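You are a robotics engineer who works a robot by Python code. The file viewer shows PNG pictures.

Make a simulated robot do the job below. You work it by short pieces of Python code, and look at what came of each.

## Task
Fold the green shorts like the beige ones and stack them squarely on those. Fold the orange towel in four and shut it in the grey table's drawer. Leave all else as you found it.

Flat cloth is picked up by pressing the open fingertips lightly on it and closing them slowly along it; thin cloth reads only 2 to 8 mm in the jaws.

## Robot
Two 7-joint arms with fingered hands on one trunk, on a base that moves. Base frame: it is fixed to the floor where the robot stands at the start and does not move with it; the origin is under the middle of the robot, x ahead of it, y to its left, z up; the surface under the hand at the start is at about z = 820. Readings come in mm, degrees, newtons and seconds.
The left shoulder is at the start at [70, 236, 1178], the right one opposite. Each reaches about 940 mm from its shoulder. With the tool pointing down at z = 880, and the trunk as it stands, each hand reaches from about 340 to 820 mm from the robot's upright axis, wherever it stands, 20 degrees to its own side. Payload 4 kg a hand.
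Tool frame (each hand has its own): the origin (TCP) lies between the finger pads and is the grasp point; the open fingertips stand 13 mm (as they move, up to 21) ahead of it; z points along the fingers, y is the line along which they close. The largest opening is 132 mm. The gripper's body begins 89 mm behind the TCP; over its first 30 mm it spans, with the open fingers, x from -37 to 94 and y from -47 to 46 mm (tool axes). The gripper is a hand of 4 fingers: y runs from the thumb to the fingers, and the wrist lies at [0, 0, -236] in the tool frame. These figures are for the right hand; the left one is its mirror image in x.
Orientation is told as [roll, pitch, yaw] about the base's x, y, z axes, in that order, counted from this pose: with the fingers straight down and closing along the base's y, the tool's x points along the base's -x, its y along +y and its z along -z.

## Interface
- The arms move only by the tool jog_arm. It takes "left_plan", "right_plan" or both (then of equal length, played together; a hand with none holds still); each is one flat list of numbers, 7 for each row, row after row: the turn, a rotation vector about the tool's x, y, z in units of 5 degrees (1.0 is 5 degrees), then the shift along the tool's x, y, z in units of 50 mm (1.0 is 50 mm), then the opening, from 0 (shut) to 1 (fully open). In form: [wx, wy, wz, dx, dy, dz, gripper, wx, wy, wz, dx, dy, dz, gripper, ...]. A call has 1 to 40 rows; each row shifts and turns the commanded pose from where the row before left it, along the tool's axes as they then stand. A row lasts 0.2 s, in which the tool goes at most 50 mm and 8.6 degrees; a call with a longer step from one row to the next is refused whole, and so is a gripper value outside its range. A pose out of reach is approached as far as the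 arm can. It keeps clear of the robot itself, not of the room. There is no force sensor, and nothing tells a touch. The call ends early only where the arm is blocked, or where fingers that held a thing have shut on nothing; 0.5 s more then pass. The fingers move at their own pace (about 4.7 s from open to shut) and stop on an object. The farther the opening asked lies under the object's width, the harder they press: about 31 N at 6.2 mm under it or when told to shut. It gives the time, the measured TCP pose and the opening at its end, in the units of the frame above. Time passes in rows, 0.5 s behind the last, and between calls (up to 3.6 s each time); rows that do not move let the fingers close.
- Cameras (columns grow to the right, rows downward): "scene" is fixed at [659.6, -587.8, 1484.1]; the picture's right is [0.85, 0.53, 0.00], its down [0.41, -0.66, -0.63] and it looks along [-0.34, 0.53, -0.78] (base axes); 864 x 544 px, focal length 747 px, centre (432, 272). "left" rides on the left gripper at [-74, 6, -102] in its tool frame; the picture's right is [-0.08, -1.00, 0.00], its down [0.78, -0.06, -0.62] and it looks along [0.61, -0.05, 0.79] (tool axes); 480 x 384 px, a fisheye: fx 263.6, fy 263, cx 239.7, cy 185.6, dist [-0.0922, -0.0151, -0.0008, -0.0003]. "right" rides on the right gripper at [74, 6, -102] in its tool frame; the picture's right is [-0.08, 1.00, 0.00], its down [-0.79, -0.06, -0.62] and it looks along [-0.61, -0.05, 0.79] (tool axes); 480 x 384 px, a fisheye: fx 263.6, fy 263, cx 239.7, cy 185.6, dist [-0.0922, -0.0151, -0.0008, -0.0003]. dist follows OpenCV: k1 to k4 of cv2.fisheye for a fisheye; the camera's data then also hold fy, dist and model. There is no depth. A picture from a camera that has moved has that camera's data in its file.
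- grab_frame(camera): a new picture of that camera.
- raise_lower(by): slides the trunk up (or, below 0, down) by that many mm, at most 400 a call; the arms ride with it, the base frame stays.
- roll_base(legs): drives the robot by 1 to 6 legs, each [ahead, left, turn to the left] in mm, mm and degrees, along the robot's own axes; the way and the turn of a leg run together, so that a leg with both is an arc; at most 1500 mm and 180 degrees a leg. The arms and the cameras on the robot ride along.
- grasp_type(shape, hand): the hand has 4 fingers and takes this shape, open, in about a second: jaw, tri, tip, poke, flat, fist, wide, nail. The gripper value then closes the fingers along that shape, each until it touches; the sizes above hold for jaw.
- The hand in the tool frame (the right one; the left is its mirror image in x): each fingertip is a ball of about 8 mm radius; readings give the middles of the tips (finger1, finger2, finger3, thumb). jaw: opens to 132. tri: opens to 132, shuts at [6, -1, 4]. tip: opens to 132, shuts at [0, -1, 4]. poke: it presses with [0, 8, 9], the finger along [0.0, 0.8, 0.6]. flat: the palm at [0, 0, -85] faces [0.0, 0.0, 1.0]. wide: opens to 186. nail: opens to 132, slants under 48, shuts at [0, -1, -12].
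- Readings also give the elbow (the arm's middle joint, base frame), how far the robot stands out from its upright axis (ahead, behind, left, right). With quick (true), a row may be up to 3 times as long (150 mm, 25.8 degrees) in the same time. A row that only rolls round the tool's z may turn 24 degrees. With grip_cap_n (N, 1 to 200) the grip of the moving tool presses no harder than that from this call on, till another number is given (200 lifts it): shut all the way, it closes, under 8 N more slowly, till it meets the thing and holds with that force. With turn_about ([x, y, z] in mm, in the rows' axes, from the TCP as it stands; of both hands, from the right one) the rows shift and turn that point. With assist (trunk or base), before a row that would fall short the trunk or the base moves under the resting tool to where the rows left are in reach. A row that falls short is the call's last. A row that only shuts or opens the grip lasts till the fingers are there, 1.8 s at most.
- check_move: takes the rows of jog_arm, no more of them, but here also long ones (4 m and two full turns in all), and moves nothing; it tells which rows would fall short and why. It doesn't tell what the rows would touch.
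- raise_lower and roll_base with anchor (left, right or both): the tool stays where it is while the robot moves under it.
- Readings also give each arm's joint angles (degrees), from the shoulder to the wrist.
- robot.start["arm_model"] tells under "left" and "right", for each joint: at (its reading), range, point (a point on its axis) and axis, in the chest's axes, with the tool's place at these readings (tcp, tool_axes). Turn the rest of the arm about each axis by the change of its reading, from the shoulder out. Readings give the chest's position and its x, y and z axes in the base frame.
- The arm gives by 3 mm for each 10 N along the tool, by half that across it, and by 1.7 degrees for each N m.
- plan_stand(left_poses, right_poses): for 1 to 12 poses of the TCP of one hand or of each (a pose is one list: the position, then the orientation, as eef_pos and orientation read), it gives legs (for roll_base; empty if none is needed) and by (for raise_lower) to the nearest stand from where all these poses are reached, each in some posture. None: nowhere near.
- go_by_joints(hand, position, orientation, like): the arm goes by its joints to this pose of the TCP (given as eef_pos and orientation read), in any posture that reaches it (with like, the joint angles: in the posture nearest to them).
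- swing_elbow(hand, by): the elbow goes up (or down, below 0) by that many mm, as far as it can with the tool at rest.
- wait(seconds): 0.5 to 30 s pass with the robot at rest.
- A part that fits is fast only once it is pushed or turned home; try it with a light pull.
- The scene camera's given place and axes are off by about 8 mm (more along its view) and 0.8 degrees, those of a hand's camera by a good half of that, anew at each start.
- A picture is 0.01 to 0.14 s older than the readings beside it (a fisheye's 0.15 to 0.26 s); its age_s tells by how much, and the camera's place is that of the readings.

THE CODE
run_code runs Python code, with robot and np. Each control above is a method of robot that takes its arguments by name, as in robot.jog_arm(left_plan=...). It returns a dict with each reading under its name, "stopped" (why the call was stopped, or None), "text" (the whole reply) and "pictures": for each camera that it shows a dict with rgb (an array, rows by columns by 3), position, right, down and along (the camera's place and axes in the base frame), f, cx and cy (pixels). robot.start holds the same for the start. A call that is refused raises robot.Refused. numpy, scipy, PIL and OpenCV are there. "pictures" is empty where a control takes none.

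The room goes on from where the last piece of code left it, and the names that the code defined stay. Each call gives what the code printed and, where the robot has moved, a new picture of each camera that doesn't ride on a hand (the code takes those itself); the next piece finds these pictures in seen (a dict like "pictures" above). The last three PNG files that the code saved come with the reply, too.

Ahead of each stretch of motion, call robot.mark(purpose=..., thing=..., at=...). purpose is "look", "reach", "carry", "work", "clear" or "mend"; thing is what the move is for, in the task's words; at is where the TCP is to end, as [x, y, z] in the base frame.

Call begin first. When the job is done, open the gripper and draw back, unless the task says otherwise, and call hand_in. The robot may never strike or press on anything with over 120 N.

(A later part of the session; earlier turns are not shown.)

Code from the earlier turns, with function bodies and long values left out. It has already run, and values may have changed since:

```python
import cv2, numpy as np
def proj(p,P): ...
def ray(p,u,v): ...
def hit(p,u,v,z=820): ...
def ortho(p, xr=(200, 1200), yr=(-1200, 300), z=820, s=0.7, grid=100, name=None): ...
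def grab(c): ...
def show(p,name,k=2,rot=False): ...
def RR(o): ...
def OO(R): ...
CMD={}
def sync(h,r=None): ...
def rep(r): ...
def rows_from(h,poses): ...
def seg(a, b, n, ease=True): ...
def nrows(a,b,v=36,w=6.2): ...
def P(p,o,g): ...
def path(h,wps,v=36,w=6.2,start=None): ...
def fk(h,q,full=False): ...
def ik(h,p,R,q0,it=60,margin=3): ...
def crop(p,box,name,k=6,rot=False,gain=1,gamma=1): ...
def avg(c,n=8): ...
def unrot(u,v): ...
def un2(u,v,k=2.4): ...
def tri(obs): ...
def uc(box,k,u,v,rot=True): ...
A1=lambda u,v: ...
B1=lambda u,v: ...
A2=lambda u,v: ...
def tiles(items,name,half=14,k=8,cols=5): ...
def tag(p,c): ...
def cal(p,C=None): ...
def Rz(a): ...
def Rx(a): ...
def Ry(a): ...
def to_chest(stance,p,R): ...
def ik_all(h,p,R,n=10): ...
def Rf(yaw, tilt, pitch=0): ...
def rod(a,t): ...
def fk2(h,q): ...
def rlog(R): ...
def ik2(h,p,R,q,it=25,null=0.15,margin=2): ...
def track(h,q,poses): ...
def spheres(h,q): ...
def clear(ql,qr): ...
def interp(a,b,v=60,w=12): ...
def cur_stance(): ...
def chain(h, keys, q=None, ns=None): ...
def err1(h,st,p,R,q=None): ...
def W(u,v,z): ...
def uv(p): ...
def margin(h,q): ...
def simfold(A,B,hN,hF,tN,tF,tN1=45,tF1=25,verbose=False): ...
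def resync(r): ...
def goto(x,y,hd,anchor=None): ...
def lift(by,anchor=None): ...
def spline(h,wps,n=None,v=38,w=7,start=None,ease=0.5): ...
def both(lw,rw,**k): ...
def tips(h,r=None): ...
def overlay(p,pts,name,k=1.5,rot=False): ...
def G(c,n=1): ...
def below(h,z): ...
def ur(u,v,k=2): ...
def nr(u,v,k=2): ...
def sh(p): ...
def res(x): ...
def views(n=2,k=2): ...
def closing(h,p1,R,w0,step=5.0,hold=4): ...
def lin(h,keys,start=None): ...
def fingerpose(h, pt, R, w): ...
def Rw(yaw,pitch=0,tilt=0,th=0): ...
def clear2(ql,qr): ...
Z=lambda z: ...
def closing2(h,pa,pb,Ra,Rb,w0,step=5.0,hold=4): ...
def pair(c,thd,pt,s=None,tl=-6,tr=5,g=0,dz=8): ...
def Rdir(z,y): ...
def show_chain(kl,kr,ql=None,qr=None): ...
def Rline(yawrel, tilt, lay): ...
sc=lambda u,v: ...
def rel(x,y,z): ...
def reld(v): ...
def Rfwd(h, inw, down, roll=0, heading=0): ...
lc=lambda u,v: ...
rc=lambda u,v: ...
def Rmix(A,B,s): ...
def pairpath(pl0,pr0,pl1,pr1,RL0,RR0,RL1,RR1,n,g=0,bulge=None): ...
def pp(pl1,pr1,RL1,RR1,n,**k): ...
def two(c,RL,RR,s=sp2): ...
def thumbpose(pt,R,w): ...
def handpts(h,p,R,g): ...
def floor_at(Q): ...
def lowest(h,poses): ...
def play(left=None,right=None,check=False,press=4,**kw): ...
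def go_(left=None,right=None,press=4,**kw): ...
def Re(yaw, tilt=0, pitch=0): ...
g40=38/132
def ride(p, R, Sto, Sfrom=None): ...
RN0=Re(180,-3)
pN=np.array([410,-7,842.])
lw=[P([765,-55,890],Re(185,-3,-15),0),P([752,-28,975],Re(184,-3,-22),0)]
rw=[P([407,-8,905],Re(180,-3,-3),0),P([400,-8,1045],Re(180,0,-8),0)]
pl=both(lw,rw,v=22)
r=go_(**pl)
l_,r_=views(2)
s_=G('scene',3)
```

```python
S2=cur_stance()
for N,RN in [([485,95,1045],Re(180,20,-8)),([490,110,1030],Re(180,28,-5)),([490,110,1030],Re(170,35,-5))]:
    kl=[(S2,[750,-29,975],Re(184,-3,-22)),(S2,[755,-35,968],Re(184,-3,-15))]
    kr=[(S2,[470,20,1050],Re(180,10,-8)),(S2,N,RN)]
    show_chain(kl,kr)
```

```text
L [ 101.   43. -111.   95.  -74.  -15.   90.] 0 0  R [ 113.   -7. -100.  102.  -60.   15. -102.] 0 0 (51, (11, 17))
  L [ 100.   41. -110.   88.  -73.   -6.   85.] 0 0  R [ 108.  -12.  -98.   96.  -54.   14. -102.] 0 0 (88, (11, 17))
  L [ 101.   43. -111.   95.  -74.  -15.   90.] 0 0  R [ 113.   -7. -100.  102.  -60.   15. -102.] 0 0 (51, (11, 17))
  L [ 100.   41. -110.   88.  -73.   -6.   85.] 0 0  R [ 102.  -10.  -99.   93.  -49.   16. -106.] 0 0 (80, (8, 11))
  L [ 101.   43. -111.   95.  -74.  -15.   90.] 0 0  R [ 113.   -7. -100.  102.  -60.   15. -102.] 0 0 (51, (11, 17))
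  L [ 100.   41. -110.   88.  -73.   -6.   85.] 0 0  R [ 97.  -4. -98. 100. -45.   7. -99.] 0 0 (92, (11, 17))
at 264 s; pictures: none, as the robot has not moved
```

```python
lw=[P([755,-34,968],Re(184,-3,-16),0)]
rw=[P([452,25,1045],Re(178,14,-8),0),P([488,102,1035],Re(175,28,-6),0)]
pl=both(lw,rw,v=20); print(len(pl['left']))
r=go_(**pl)
s_=G('scene',3)
ortho(s_,(150,1000),(-600,200),z=824,s=1.1,grid=50,name='o.png')
```

```text
8
left lowest clearance 127.3 at row 8
right lowest clearance 194.5 at row 8
every row is in reach
left fingertips at the last pose, as now bent (base frame): [[733.0, -38.0, 959.0], [756.0, -48.0, 963.0], [777.0, -33.0, 972.0], [754.0, -31.0, 966.0]]
right fingertips at the last pose, as now bent (base frame): [[510.0, 101.0, 1034.0], [488.0, 96.0, 1025.0], [465.0, 107.0, 1031.0], [488.0, 111.0, 1035.0]]
t 266.3 stopped: None
  left [754.0, -34.7, 968.2] [2.8, 15.9, -176.0] w 0.0 elb [595.0, 243.0, 1330.1] q [100.4, 42.1, -109.3, 89.6, -73.7, -8.1, 85.7] | cmd err [-1.  -0.7  0.2]
  right [487.2, 102.6, 1035.0] [-28.0, 5.9, 175.1] w 0.0 elb [298.0, -285.0, 1350.1] q [100.6, -7.9, -96.1, 97.2, -52.1, 10.0, -101.4] | cmd err [-0.8  0.6  0. ]
  base [56.3, 77.0, -35.0] chest [62.3, 74.5, 1290.2]
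at 266 s; pictures: scene, o.png
```

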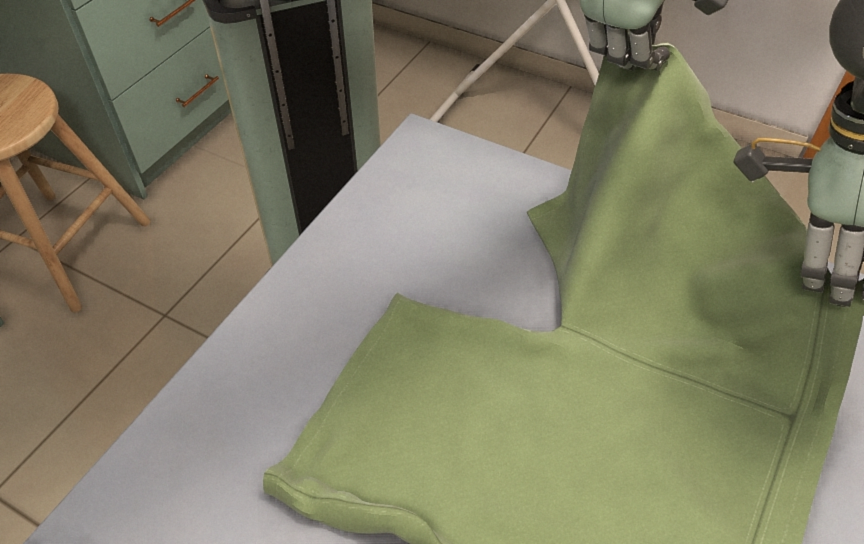

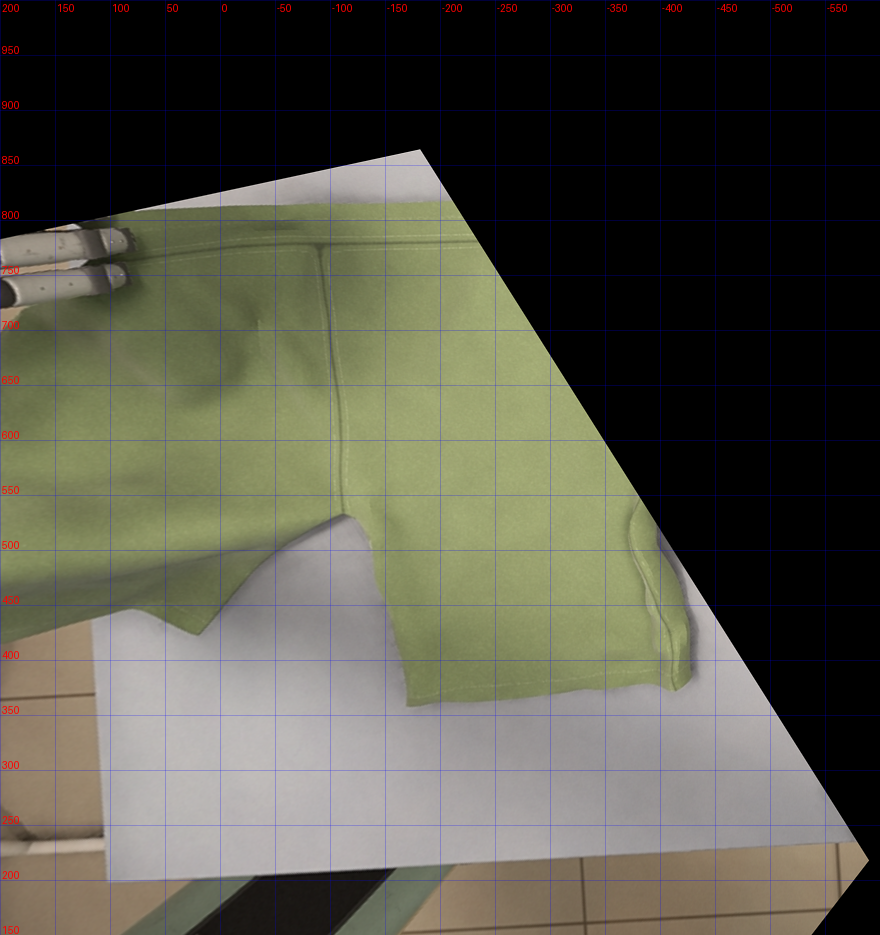

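```python
S2=cur_stance()
for S3 in [(100,-330,-35,1290),(110,-300,-33,1290),(110,-330,-30,1290)]:
    print(S3)
    F,RF,N,RN=[778,-160,992],Re(184,0,-30),[430,-225,1075],Re(181,22,-10)
    kl=[(S2,[768,-85,998],Re(184,-2,-25)),(S2,F,RF),(S3,F,RF),(S3,[793,-240,925],Re(185,25,-22)),(S3,[800,-283,852],Re(186,42,-18))]
    kr=[(S2,[440,-60,1080],Re(180,22,-10)),(S2,N,RN),(S3,N,RN),(S3,[438,-345,950],Re(182,42,-5)),(S3,[443,-405,850],Re(183,50,0))]
    show_chain(kl,kr)
```

```text
(100, -330, -35, 1290)
  L [ 102.   32. -111.   85.  -75.  -13.   91.] 0 0  R [ 109.   17.  -97.  115.  -56.   16. -112.] 0 0 (89, (11, 17))
  L [ 100.   17. -114.   68.  -74.  -14.   91.] 0 0  R [ 111.   35. -105.  110.  -58.   25. -136.] 0 0 (112, (9, 17))
  L [ 111.   90. -114.  121.  -76.  -30.   68.] 0 0  R [112. -18. -90. 109. -55.   6. -85.] 0 0 (46, (0, 11))
  L [ 105.   42. -133.   93.  -82.  -11.   95.] 0 0  R [  88.   11. -108.  112.  -34.    8. -119.] 0 0 (158, (11, 17))
  L [  88.   14. -145.   54.  -82.   10.   88.] 9 9  R [  76.   15. -115.   94.  -30.   23. -137.] 0 0 (174, (17, 17))
(110, -300, -33, 1290)
  L [ 102.   32. -111.   85.  -75.  -13.   91.] 0 0  R [ 109.   17.  -97.  115.  -56.   16. -112.] 0 0 (89, (11, 17))
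  L [ 100.   17. -114.   68.  -74.  -14.   91.] 0 0  R [ 111.   35. -105.  110.  -58.   25. -136.] 0 0 (112, (9, 17))
  L [ 111.   80. -117.  122.  -76.  -29.   76.] 0 0  R [112. -11. -90. 116. -55.   5. -83.] 0 0 (75, (0, 11))
  L [ 104.   34. -133.   90.  -82.   -8.   97.] 0 0  R [  87.   18. -108.  116.  -36.    8. -122.] 0 0 (158, (11, 17))
  L [  87.    8. -145.   52.  -82.   12.   88.] 18 18  R [  76.   22. -114.   97.  -31.   24. -140.] 0 0 (171, (9, 17))
(110, -330, -30, 1290)
  L [ 102.   32. -111.   85.  -75.  -13.   91.] 0 0  R [ 109.   17.  -97.  115.  -56.   16. -112.] 0 0 (89, (11, 17))
  L [ 100.   17. -114.   68.  -74.  -14.   91.] 0 0  R [ 111.   35. -105.  110.  -58.   25. -136.] 0 0 (112, (9, 17))
  L [ 110.   81. -116.  121.  -74.  -29.   71.] 0 0  R [112. -14. -90. 114. -56.   4. -80.] 0 0 (62, (0, 11))
  L [ 103.   34. -131.   90.  -82.  -10.   95.] 1 0  R [  87.   17. -108.  117.  -34.    3. -118.] 0 0 (159, (11, 17))
  L [  87.    7. -145.   51.  -82.   10.   87.] 14 14  R [  75.   23. -114.  100.  -29.   19. -137.] 0 0 (173, (9, 17))
at 266 s; pictures: none, as the robot has not moved
```

```python
lw=[P([768,-85,998],Re(184,-2,-25),0),P([780,-165,990],Re(184,2,-30),0)]
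rw=[P([440,-40,1078],Re(180,22,-10),0),P([428,-232,1072],Re(181,24,-10),0)]
pl=both(lw,rw,v=26); print(len(pl['left']),[round(np.linalg.norm(a[0]-b[0])) for a,b in zip(pl['left'],pl['right'])])
r=go_(**pl)
l_,r_=views(2); s_=G('scene',3)
ortho(s_,(150,1000),(-600,200),z=824,s=1.1,grid=50,name='o.png')
```

```text
14 [311, 315, 321, 328, 335, 340, 343, 347, 351, 355, 359, 362, 365, 368]
left lowest clearance 131.4 at row 1
right lowest clearance 200.4 at row 1
every row is in reach
left fingertips at the last pose, as now bent (base frame): [[761.0, -168.0, 976.0], [783.0, -178.0, 985.0], [800.0, -164.0, 1000.0], [780.0, -162.0, 989.0]]
right fingertips at the last pose, as now bent (base frame): [[451.0, -230.0, 1071.0], [429.0, -239.0, 1063.0], [405.0, -229.0, 1066.0], [427.0, -223.0, 1072.0]]
t 270.6 stopped: None
  left [779.1, -166.1, 990.4] [-1.8, 30.2, -175.9] w 0.0 elb [562.1, 81.9, 1339.0] q [100.3, 14.5, -115.3, 65.7, -75.4, -12.0, 91.3] | cmd err [-0.9 -1.1  0.4]
  right [427.8, -232.0, 1071.7] [-23.8, 10.0, -178.8] w 0.0 elb [107.9, -467.9, 1382.0] q [109.2, 36.2, -103.3, 109.6, -59.1, 26.0, -137.7] | cmd err [-0.2 -0.  -0.3]
  base [56.3, 77.0, -35.0] chest [61.1, 72.4, 1290.1]
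at 271 s; pictures: scene, v.png, o.png
```

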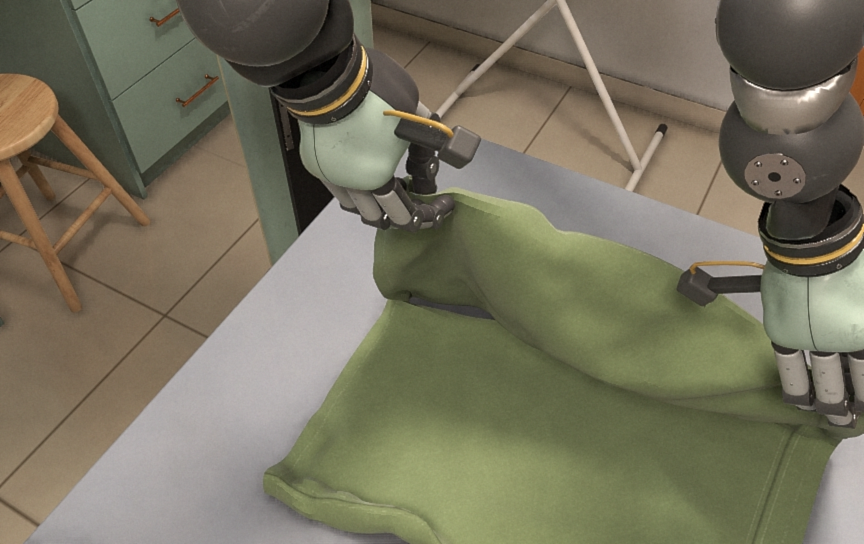

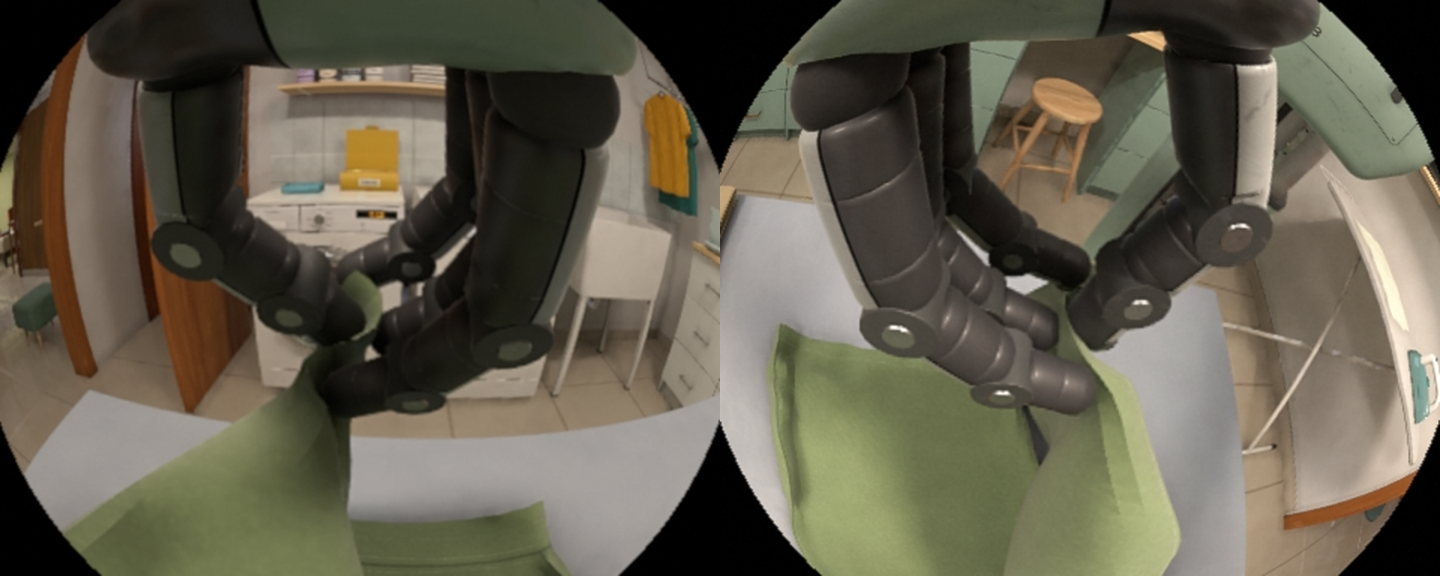

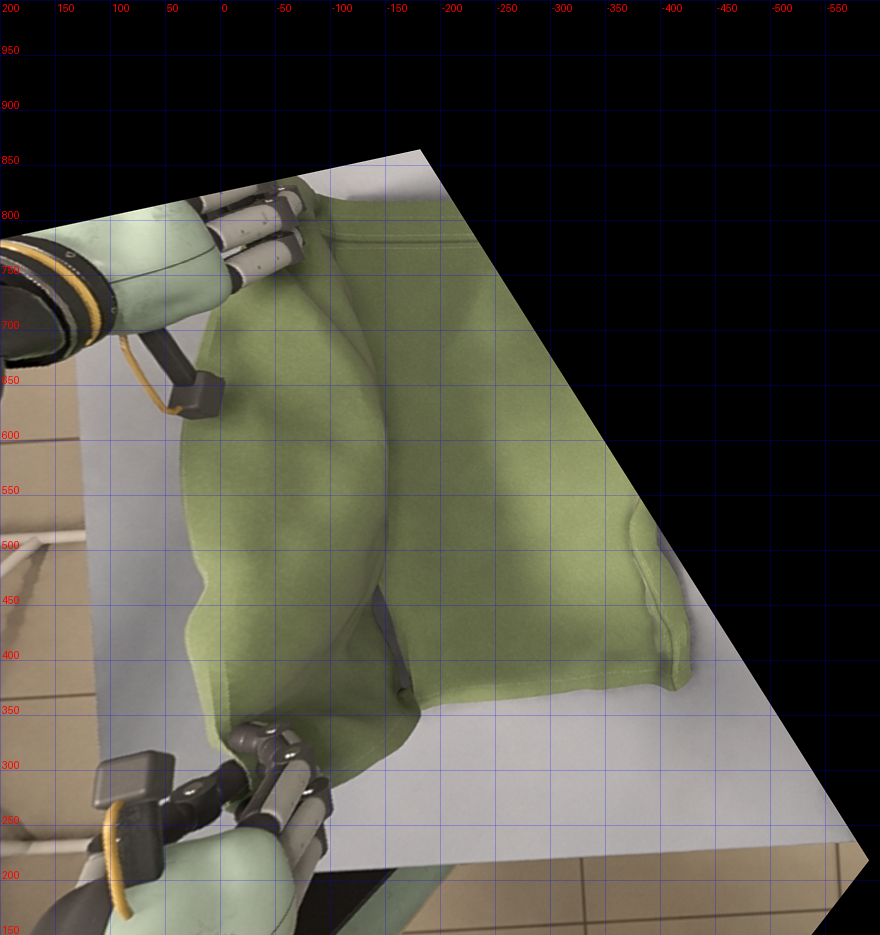

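```python
crop(s_,(340,160,620,380),'a.png',4.5,gamma=0.7)
```

```text
at 271 s; pictures: a.png
```

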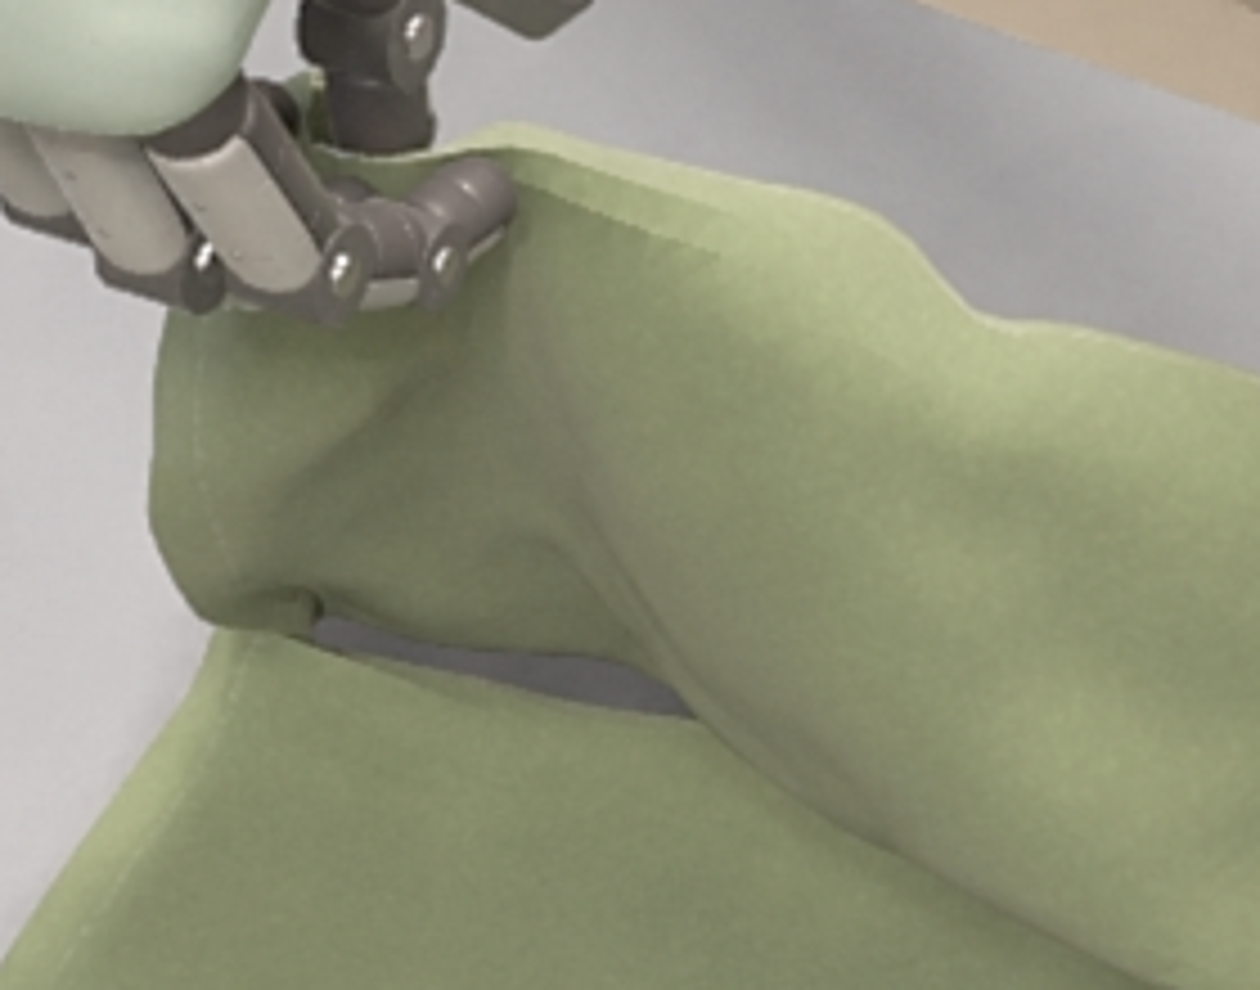

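```python
r=play(right=lin('right',[(P([431,-232,1092],CMD['right'][1],0),2)]),quiet=True)
goto(100,-318,-34,anchor='both')
l_,r_=views(2); s_=G('scene',3)
crop(s_,(340,160,620,380),'a.png',4.5,gamma=0.7)
```

```text
t 280.6 stopped: None
  left [783.0, -167.3, 990.2] [-1.9, 30.1, -175.7] w 0.0 elb [541.9, 78.0, 1305.9] q [115.6, 83.0, -121.0, 121.4, -77.7, -30.2, 74.8] | cmd err [0. 0. 0.]
  right [434.7, -232.9, 1091.6] [-23.9, 10.1, -178.9] w 0.0 elb [345.0, -640.9, 1412.1] q [111.1, -12.6, -87.4, 112.8, -56.1, 6.1, -84.7] | cmd err [0. 0. 0.]
  base [102.0, -322.6, -34.5] chest [107.8, -320.8, 1290.6]
at 281 s; pictures: scene, v.png, a.png
```

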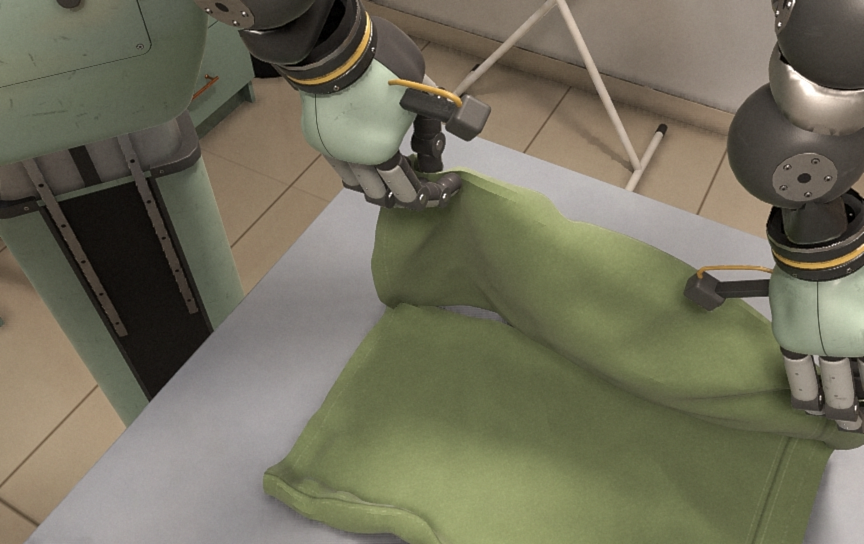

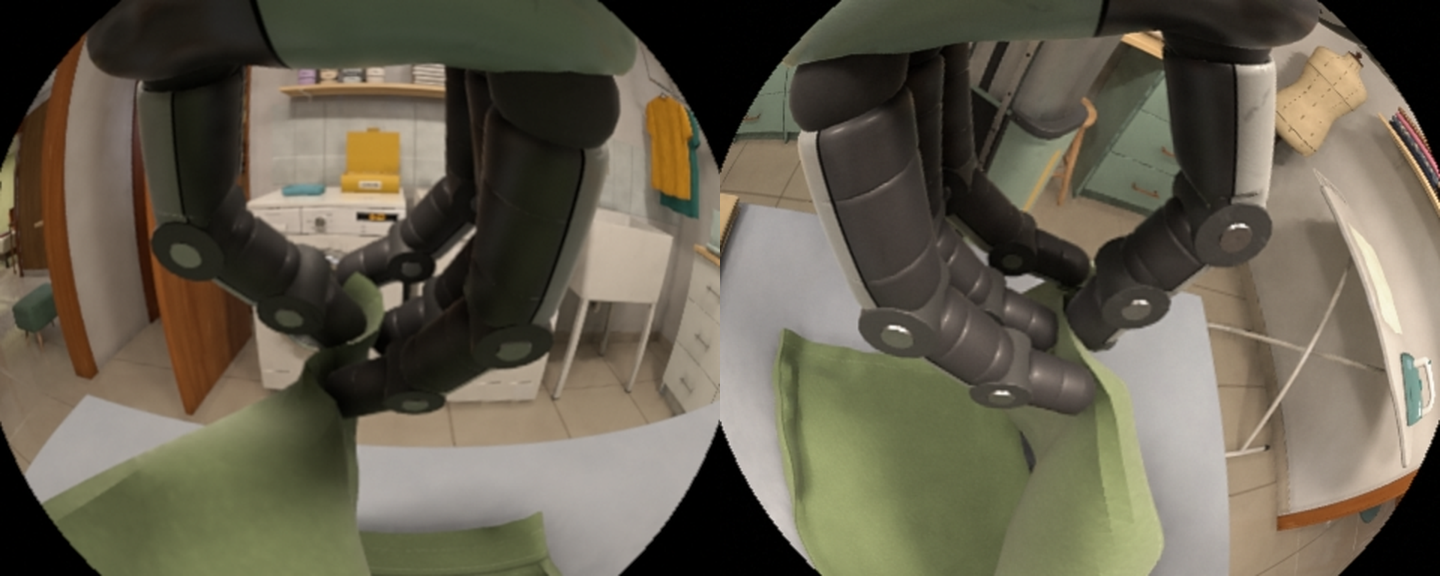

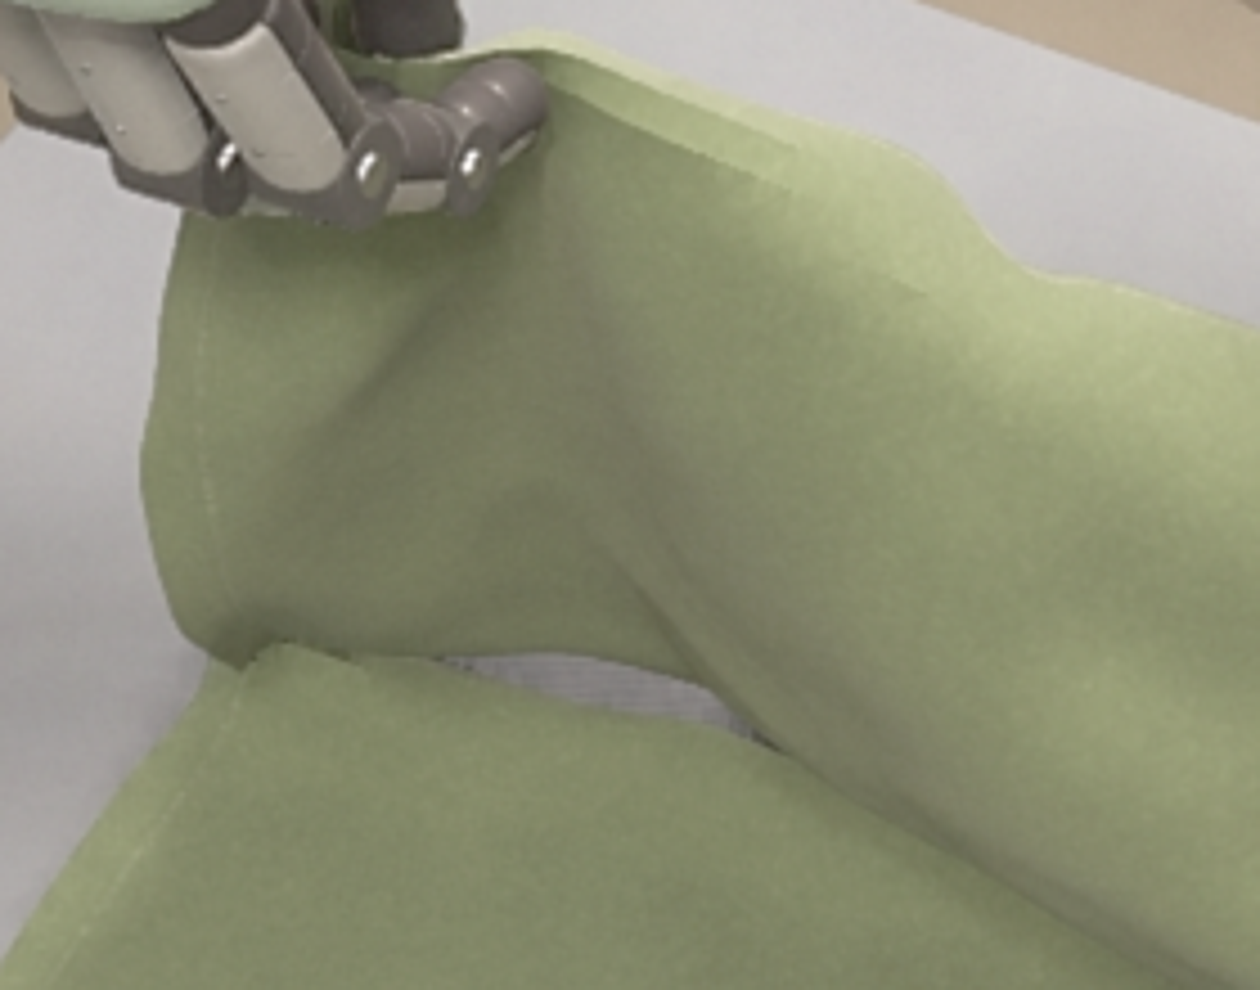

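```python
print('A waist corner',hit(l_,*ur(542,514,1.5),826).round(),hit(l_,*ur(542,514,1.5),845).round())
lw=[P([792,-228,940],Re(185,20,-24),0),P([797,-262,885],Re(186,32,-20),0)]
rw=[P([442,-330,1015],Re(182,36,-6),0),P([450,-398,905],Re(183,48,0),0)]
pl=both(lw,rw,v=22); print(len(pl['left']),[round(np.linalg.norm(a[0]-b[0])) for a,b in zip(pl['left'],pl['right'])])
r=go_(**pl)
l_,r_=views(2); s_=G('scene',3)
ortho(s_,(250,900),(-550,50),z=828,s=1.4,grid=50,name='o.png')
```

```text
A waist corner [ 828. -292.  826.] [ 814. -283.  845.]
12 [369, 370, 370, 371, 371, 372, 372, 372, 373, 373, 373, 373]
left lowest clearance 39.2 at row 12
right lowest clearance 59.7 at row 12
every row is in reach
left fingertips at the last pose, as now bent (base frame): [[776.0, -265.0, 875.0], [801.0, -271.0, 874.0], [818.0, -260.0, 891.0], [796.0, -259.0, 886.0]]
right fingertips at the last pose, as now bent (base frame): [[472.0, -396.0, 901.0], [449.0, -402.0, 893.0], [426.0, -397.0, 904.0], [448.0, -391.0, 908.0]]
t 284.9 stopped: None
  left [797.0, -263.1, 885.4] [-32.0, 20.2, -174.3] w 0.0 elb [637.1, -222.9, 1302.9] q [95.4, 28.5, -132.6, 76.9, -84.0, -5.8, 94.6] | cmd err [ 0.  -1.1  0.4]
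  right [449.2, -399.6, 904.7] [-47.9, 0.1, -177.1] w 0.0 elb [257.9, -811.1, 1229.9] q [80.9, 18.5, -109.8, 102.8, -34.6, 19.8, -131.6] | cmd err [-0.8 -1.6 -0.3]
  base [102.0, -322.5, -34.5] chest [107.8, -324.1, 1294.1]
at 285 s; pictures: scene, v.png, o.png
```

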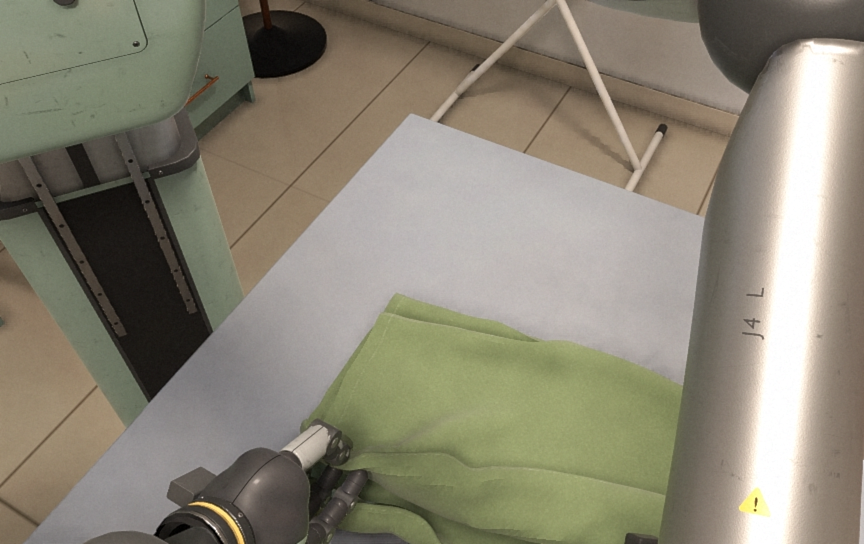

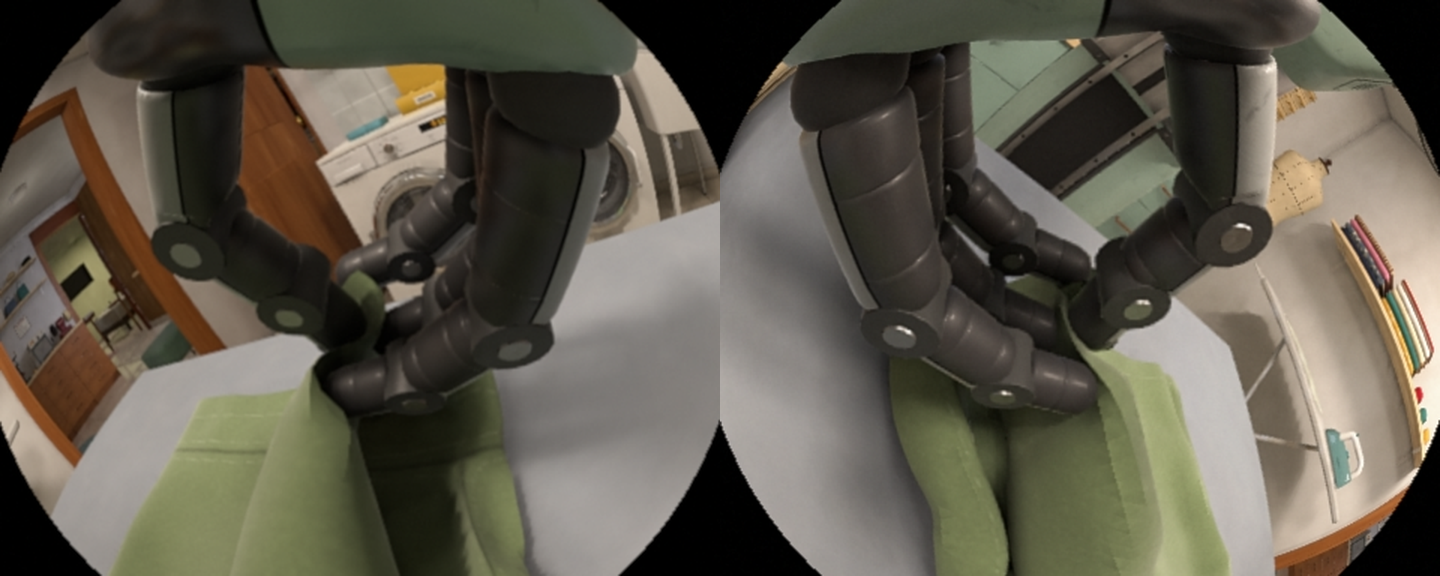

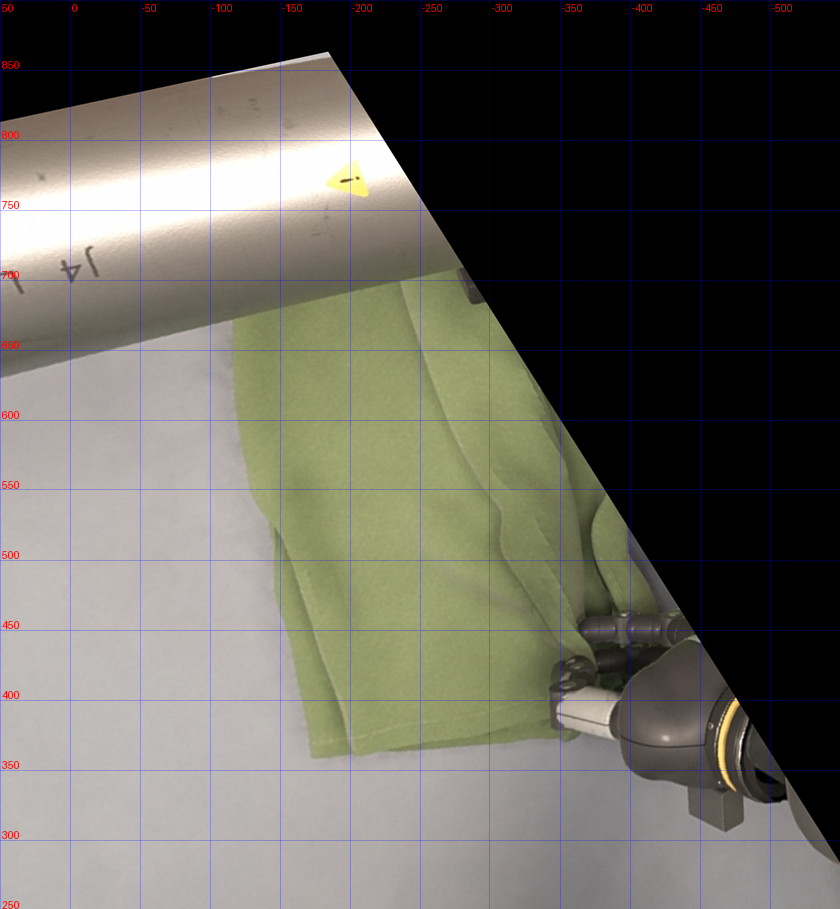

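```python
robot.mark(purpose='mend',thing='lay the green leg squarely on the other leg',at=[436,-200,1070])
lw=[P([793,-232,935],Re(185,20,-24),0),P([786,-190,975],Re(184,10,-27),0),P([786,-187,975],Re(184,10,-27),0)]
rw=[P([443,-305,1015],Re(182,36,-6),0),P([434,-208,1088],Re(181,26,-10),0),P([434,-196,1072],Re(181,26,-10),0)]
pl=both(lw,rw,v=26); print(len(pl['left']),[round(np.linalg.norm(a[0]-b[0])) for a,b in zip(pl['left'],pl['right'])])
r=go_(**pl)
l_,r_=views(2); s_=G('scene',3)
crop(s_,(340,160,620,380),'a.png',4.5,gamma=0.7)
```

```text
11 [372, 370, 368, 367, 366, 366, 368, 370, 371, 370, 365]
left lowest clearance 45.3 at row 1
right lowest clearance 73.5 at row 1
every row is in reach
left fingertips at the last pose, as now bent (base frame): [[766.0, -190.0, 962.0], [789.0, -200.0, 968.0], [807.0, -186.0, 983.0], [785.0, -184.0, 974.0]]
right fingertips at the last pose, as now bent (base frame): [[456.0, -196.0, 1072.0], [434.0, -204.0, 1062.0], [410.0, -195.0, 1066.0], [432.0, -189.0, 1072.0]]
t 287.7 stopped: None
  left [785.4, -188.4, 975.8] [-9.9, 27.0, -175.9] w 0.0 elb [590.0, 5.8, 1352.0] q [120.3, 66.3, -133.7, 115.6, -78.5, -24.0, 87.4] | cmd err [-0.6 -1.4  0.8]
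  right [433.4, -198.2, 1072.2] [-26.0, 10.2, -179.0] w 0.0 elb [357.1, -616.0, 1391.0] q [108.2, -17.5, -88.9, 109.8, -54.4, 2.4, -84.8] | cmd err [-0.6 -2.2  0.2]
  base [102.0, -322.5, -34.5] chest [107.7, -321.8, 1289.7]
at 288 s; pictures: scene, v.png, a.png
```

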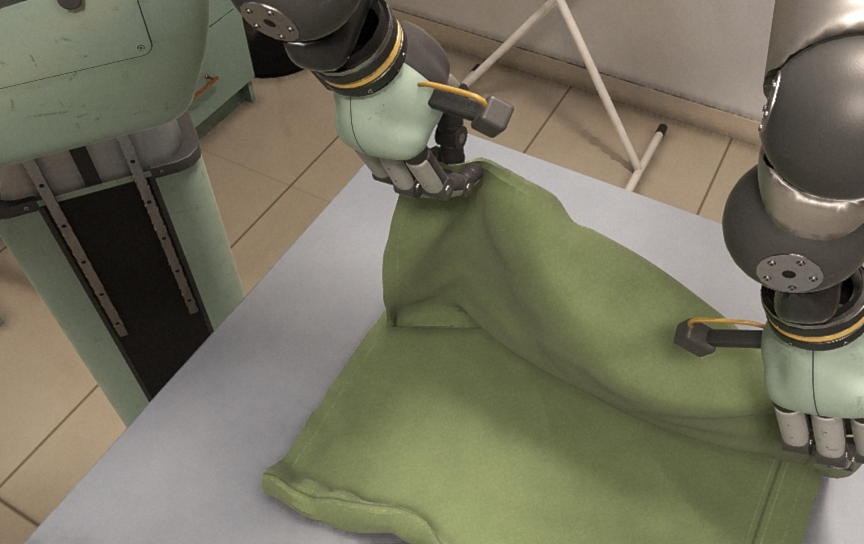

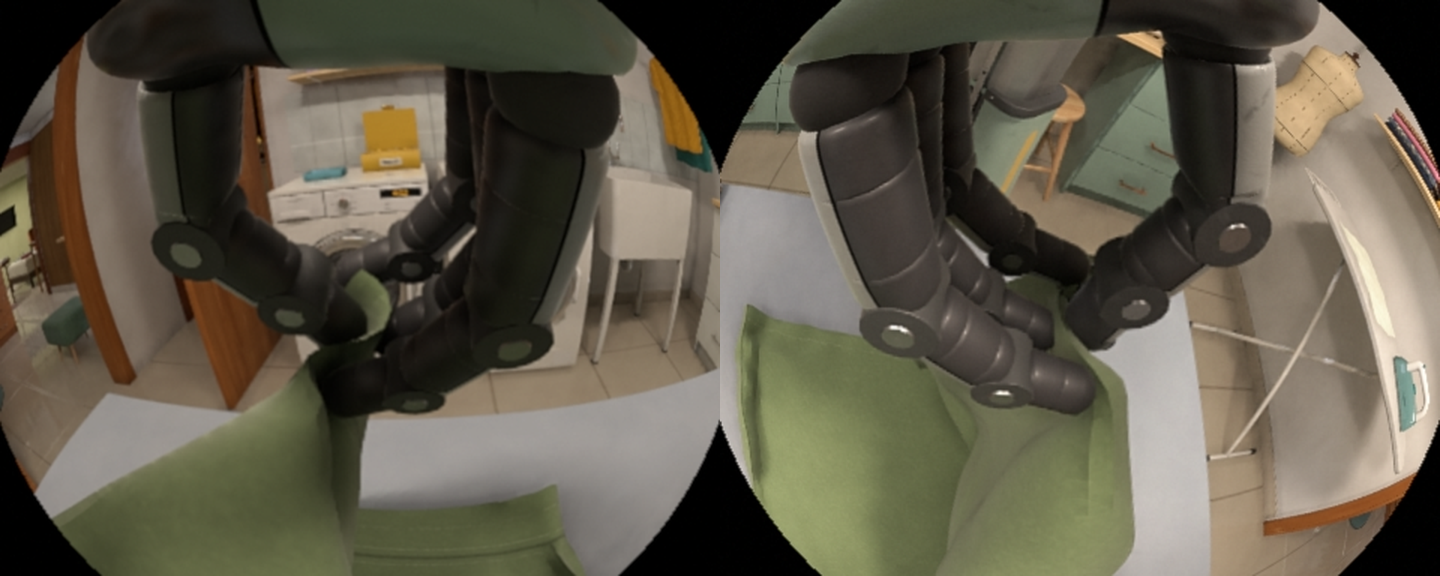

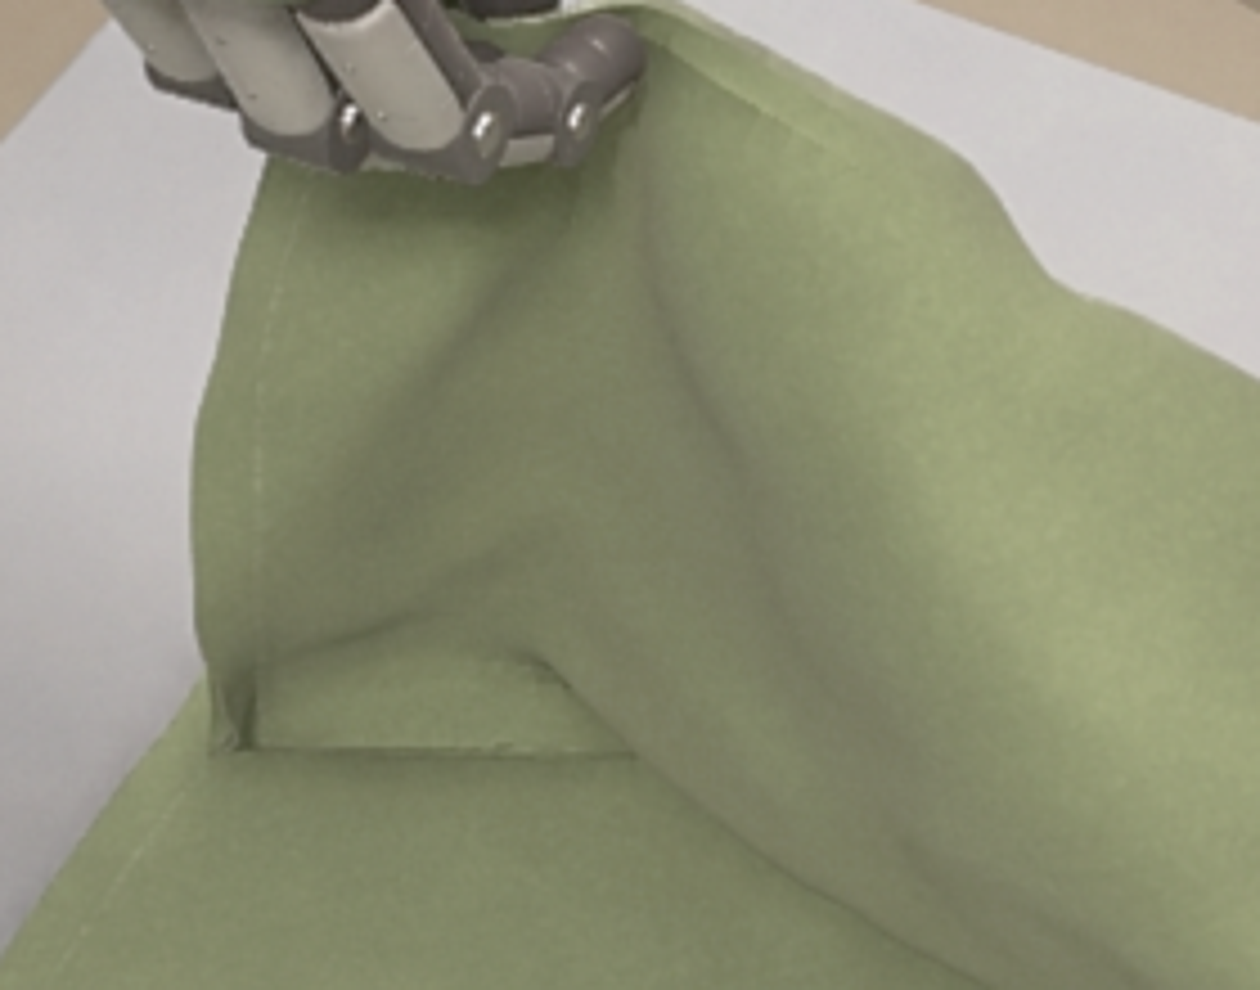

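```python
lw=[P([779,-168,988],Re(184,8,-28),0)]
rw=[P([434,-180,1105],Re(181,26,-12),0),P([434,-182,1120],Re(181,26,-12),0)]
pl=both(lw,rw,v=14); print(len(pl['left']),[round(np.linalg.norm(a[0]-b[0])) for a,b in zip(pl['left'],pl['right'])])
r=go_(**pl)
s_=G('scene',3); r_=G('right',2)
crop(s_,(340,160,620,380),'a.png',4.5,gamma=0.7)
```

```text
4 [366, 367, 368, 370]
left lowest clearance 131.5 at row 1
right lowest clearance 238.7 at row 1
every row is in reach
left fingertips at the last pose, as now bent (base frame): [[759.0, -171.0, 975.0], [782.0, -181.0, 981.0], [800.0, -168.0, 996.0], [778.0, -165.0, 987.0]]
right fingertips at the last pose, as now bent (base frame): [[456.0, -182.0, 1121.0], [435.0, -190.0, 1110.0], [410.0, -181.0, 1113.0], [432.0, -175.0, 1120.0]]
t 290.2 stopped: None
  left [778.2, -168.8, 988.8] [-8.0, 28.1, -176.1] w 0.0 elb [569.0, 42.2, 1339.9] q [124.0, 73.5, -133.3, 119.6, -80.5, -26.2, 83.7] | cmd err [-0.8 -0.8  0.8]
  right [433.6, -183.8, 1120.7] [-26.1, 12.0, -179.1] w 0.0 elb [348.9, -606.1, 1418.9] q [113.0, -18.3, -82.6, 108.5, -57.4, 5.6, -82.5] | cmd err [-0.4 -1.8  0.7]
  base [102.0, -322.5, -34.5] chest [107.2, -321.1, 1289.8]
at 290 s; pictures: scene, a.png
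```

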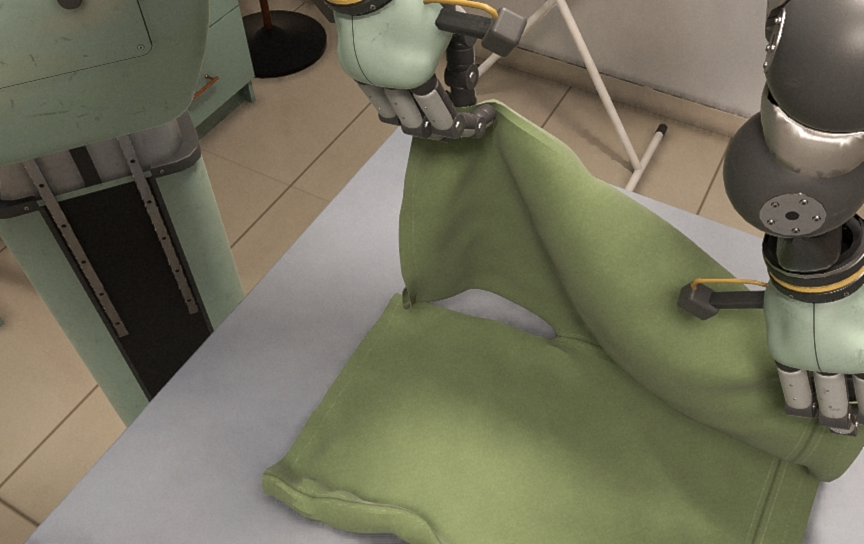

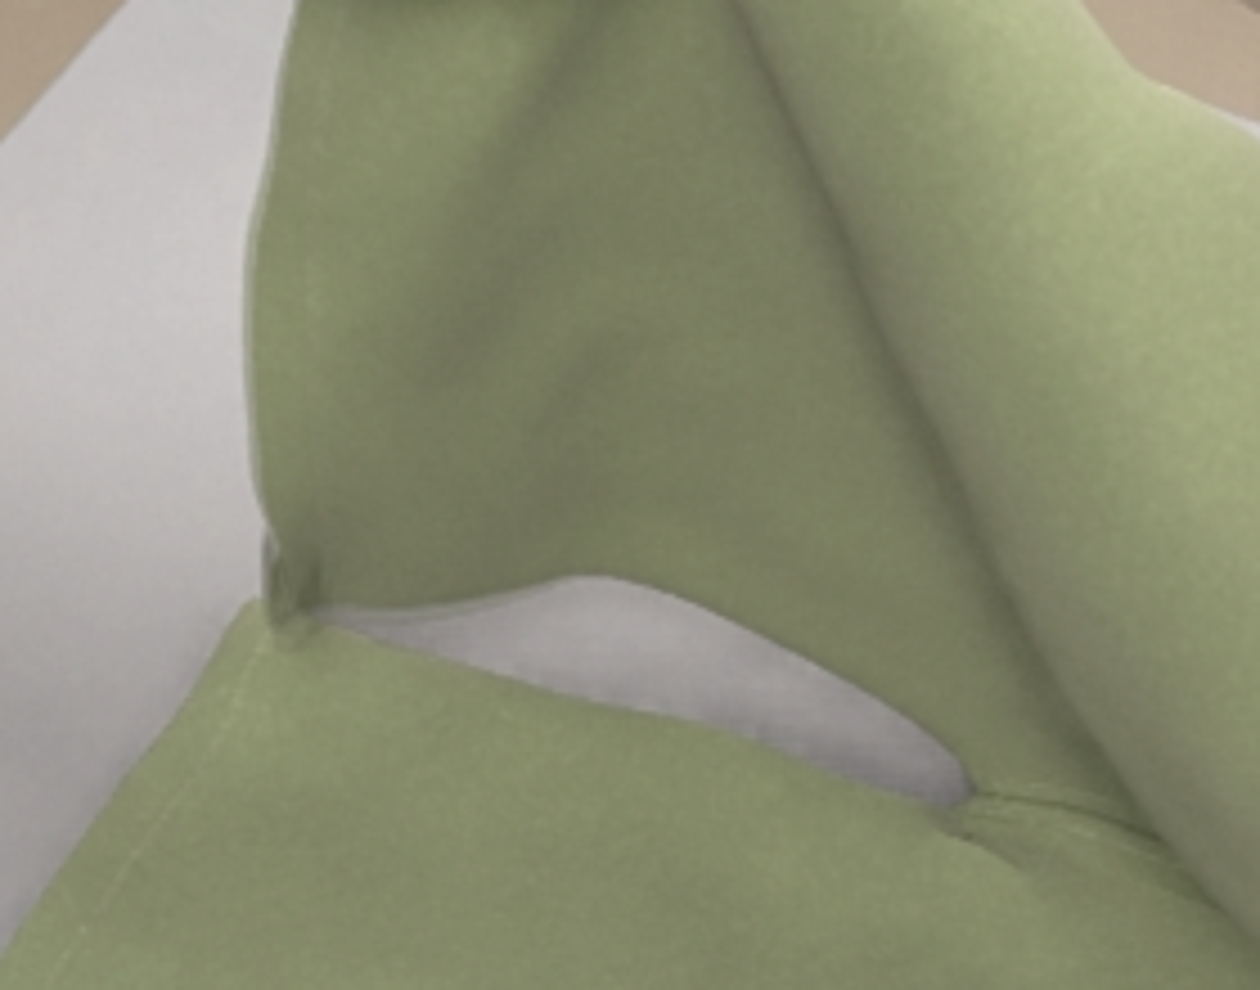

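```python
robot.mark(purpose='work',thing='fold the green shorts lengthwise',at=[450,-405,895])
lw=[P([779,-163,988],Re(184,8,-28),0),P([785,-185,975],Re(184,12,-27),0),P([791,-222,940],Re(185,20,-24),0),P([795,-250,905],Re(186,28,-21),0),P([797,-266,880],Re(186,33,-20),0)]
rw=[P([434,-166,1119],Re(181,26,-12),0),P([436,-208,1090],Re(181,29,-11),0),P([440,-280,1025],Re(182,35,-7),0),P([446,-355,950],Re(183,43,-3),0),P([450,-405,895],Re(183,49,0),0)]
pl=both(lw,rw,v=22); print(len(pl['left']),[round(np.linalg.norm(a[0]-b[0])) for a,b in zip(pl['left'],pl['right'])])
r=go_(**pl)
l_,r_=views(2); s_=G('scene',3)
ortho(s_,(250,900),(-550,50),z=828,s=1.4,grid=50,name='o.png')
```

```text
16 [369, 369, 369, 368, 367, 366, 365, 365, 365, 365, 366, 368, 369, 371, 373, 374]
left lowest clearance 34.1 at row 16
right lowest clearance 49.2 at row 16
every row is in reach
left fingertips at the last pose, as now bent (base frame): [[775.0, -269.0, 870.0], [801.0, -274.0, 869.0], [818.0, -263.0, 886.0], [796.0, -263.0, 880.0]]
right fingertips at the last pose, as now bent (base frame): [[472.0, -403.0, 892.0], [449.0, -408.0, 883.0], [426.0, -404.0, 895.0], [448.0, -398.0, 899.0]]
t 294.1 stopped: None
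  left [796.0, -267.2, 880.2] [-32.8, 20.0, -174.3] w 0.0 elb [635.0, -232.1, 1296.1] q [94.7, 27.1, -132.7, 75.1, -84.5, -4.9, 94.3] | cmd err [-1.  -1.2  0.2]
  right [448.5, -406.4, 895.4] [-48.9, 0.1, -177.1] w 0.0 elb [254.0, -813.9, 1222.9] q [80.3, 19.3, -110.6, 101.9, -33.7, 21.2, -133.1] | cmd err [-1.5 -1.4  0.4]
  base [102.0, -322.5, -34.5] chest [107.7, -323.9, 1290.8]
at 294 s; pictures: scene, v.png, o.png
```

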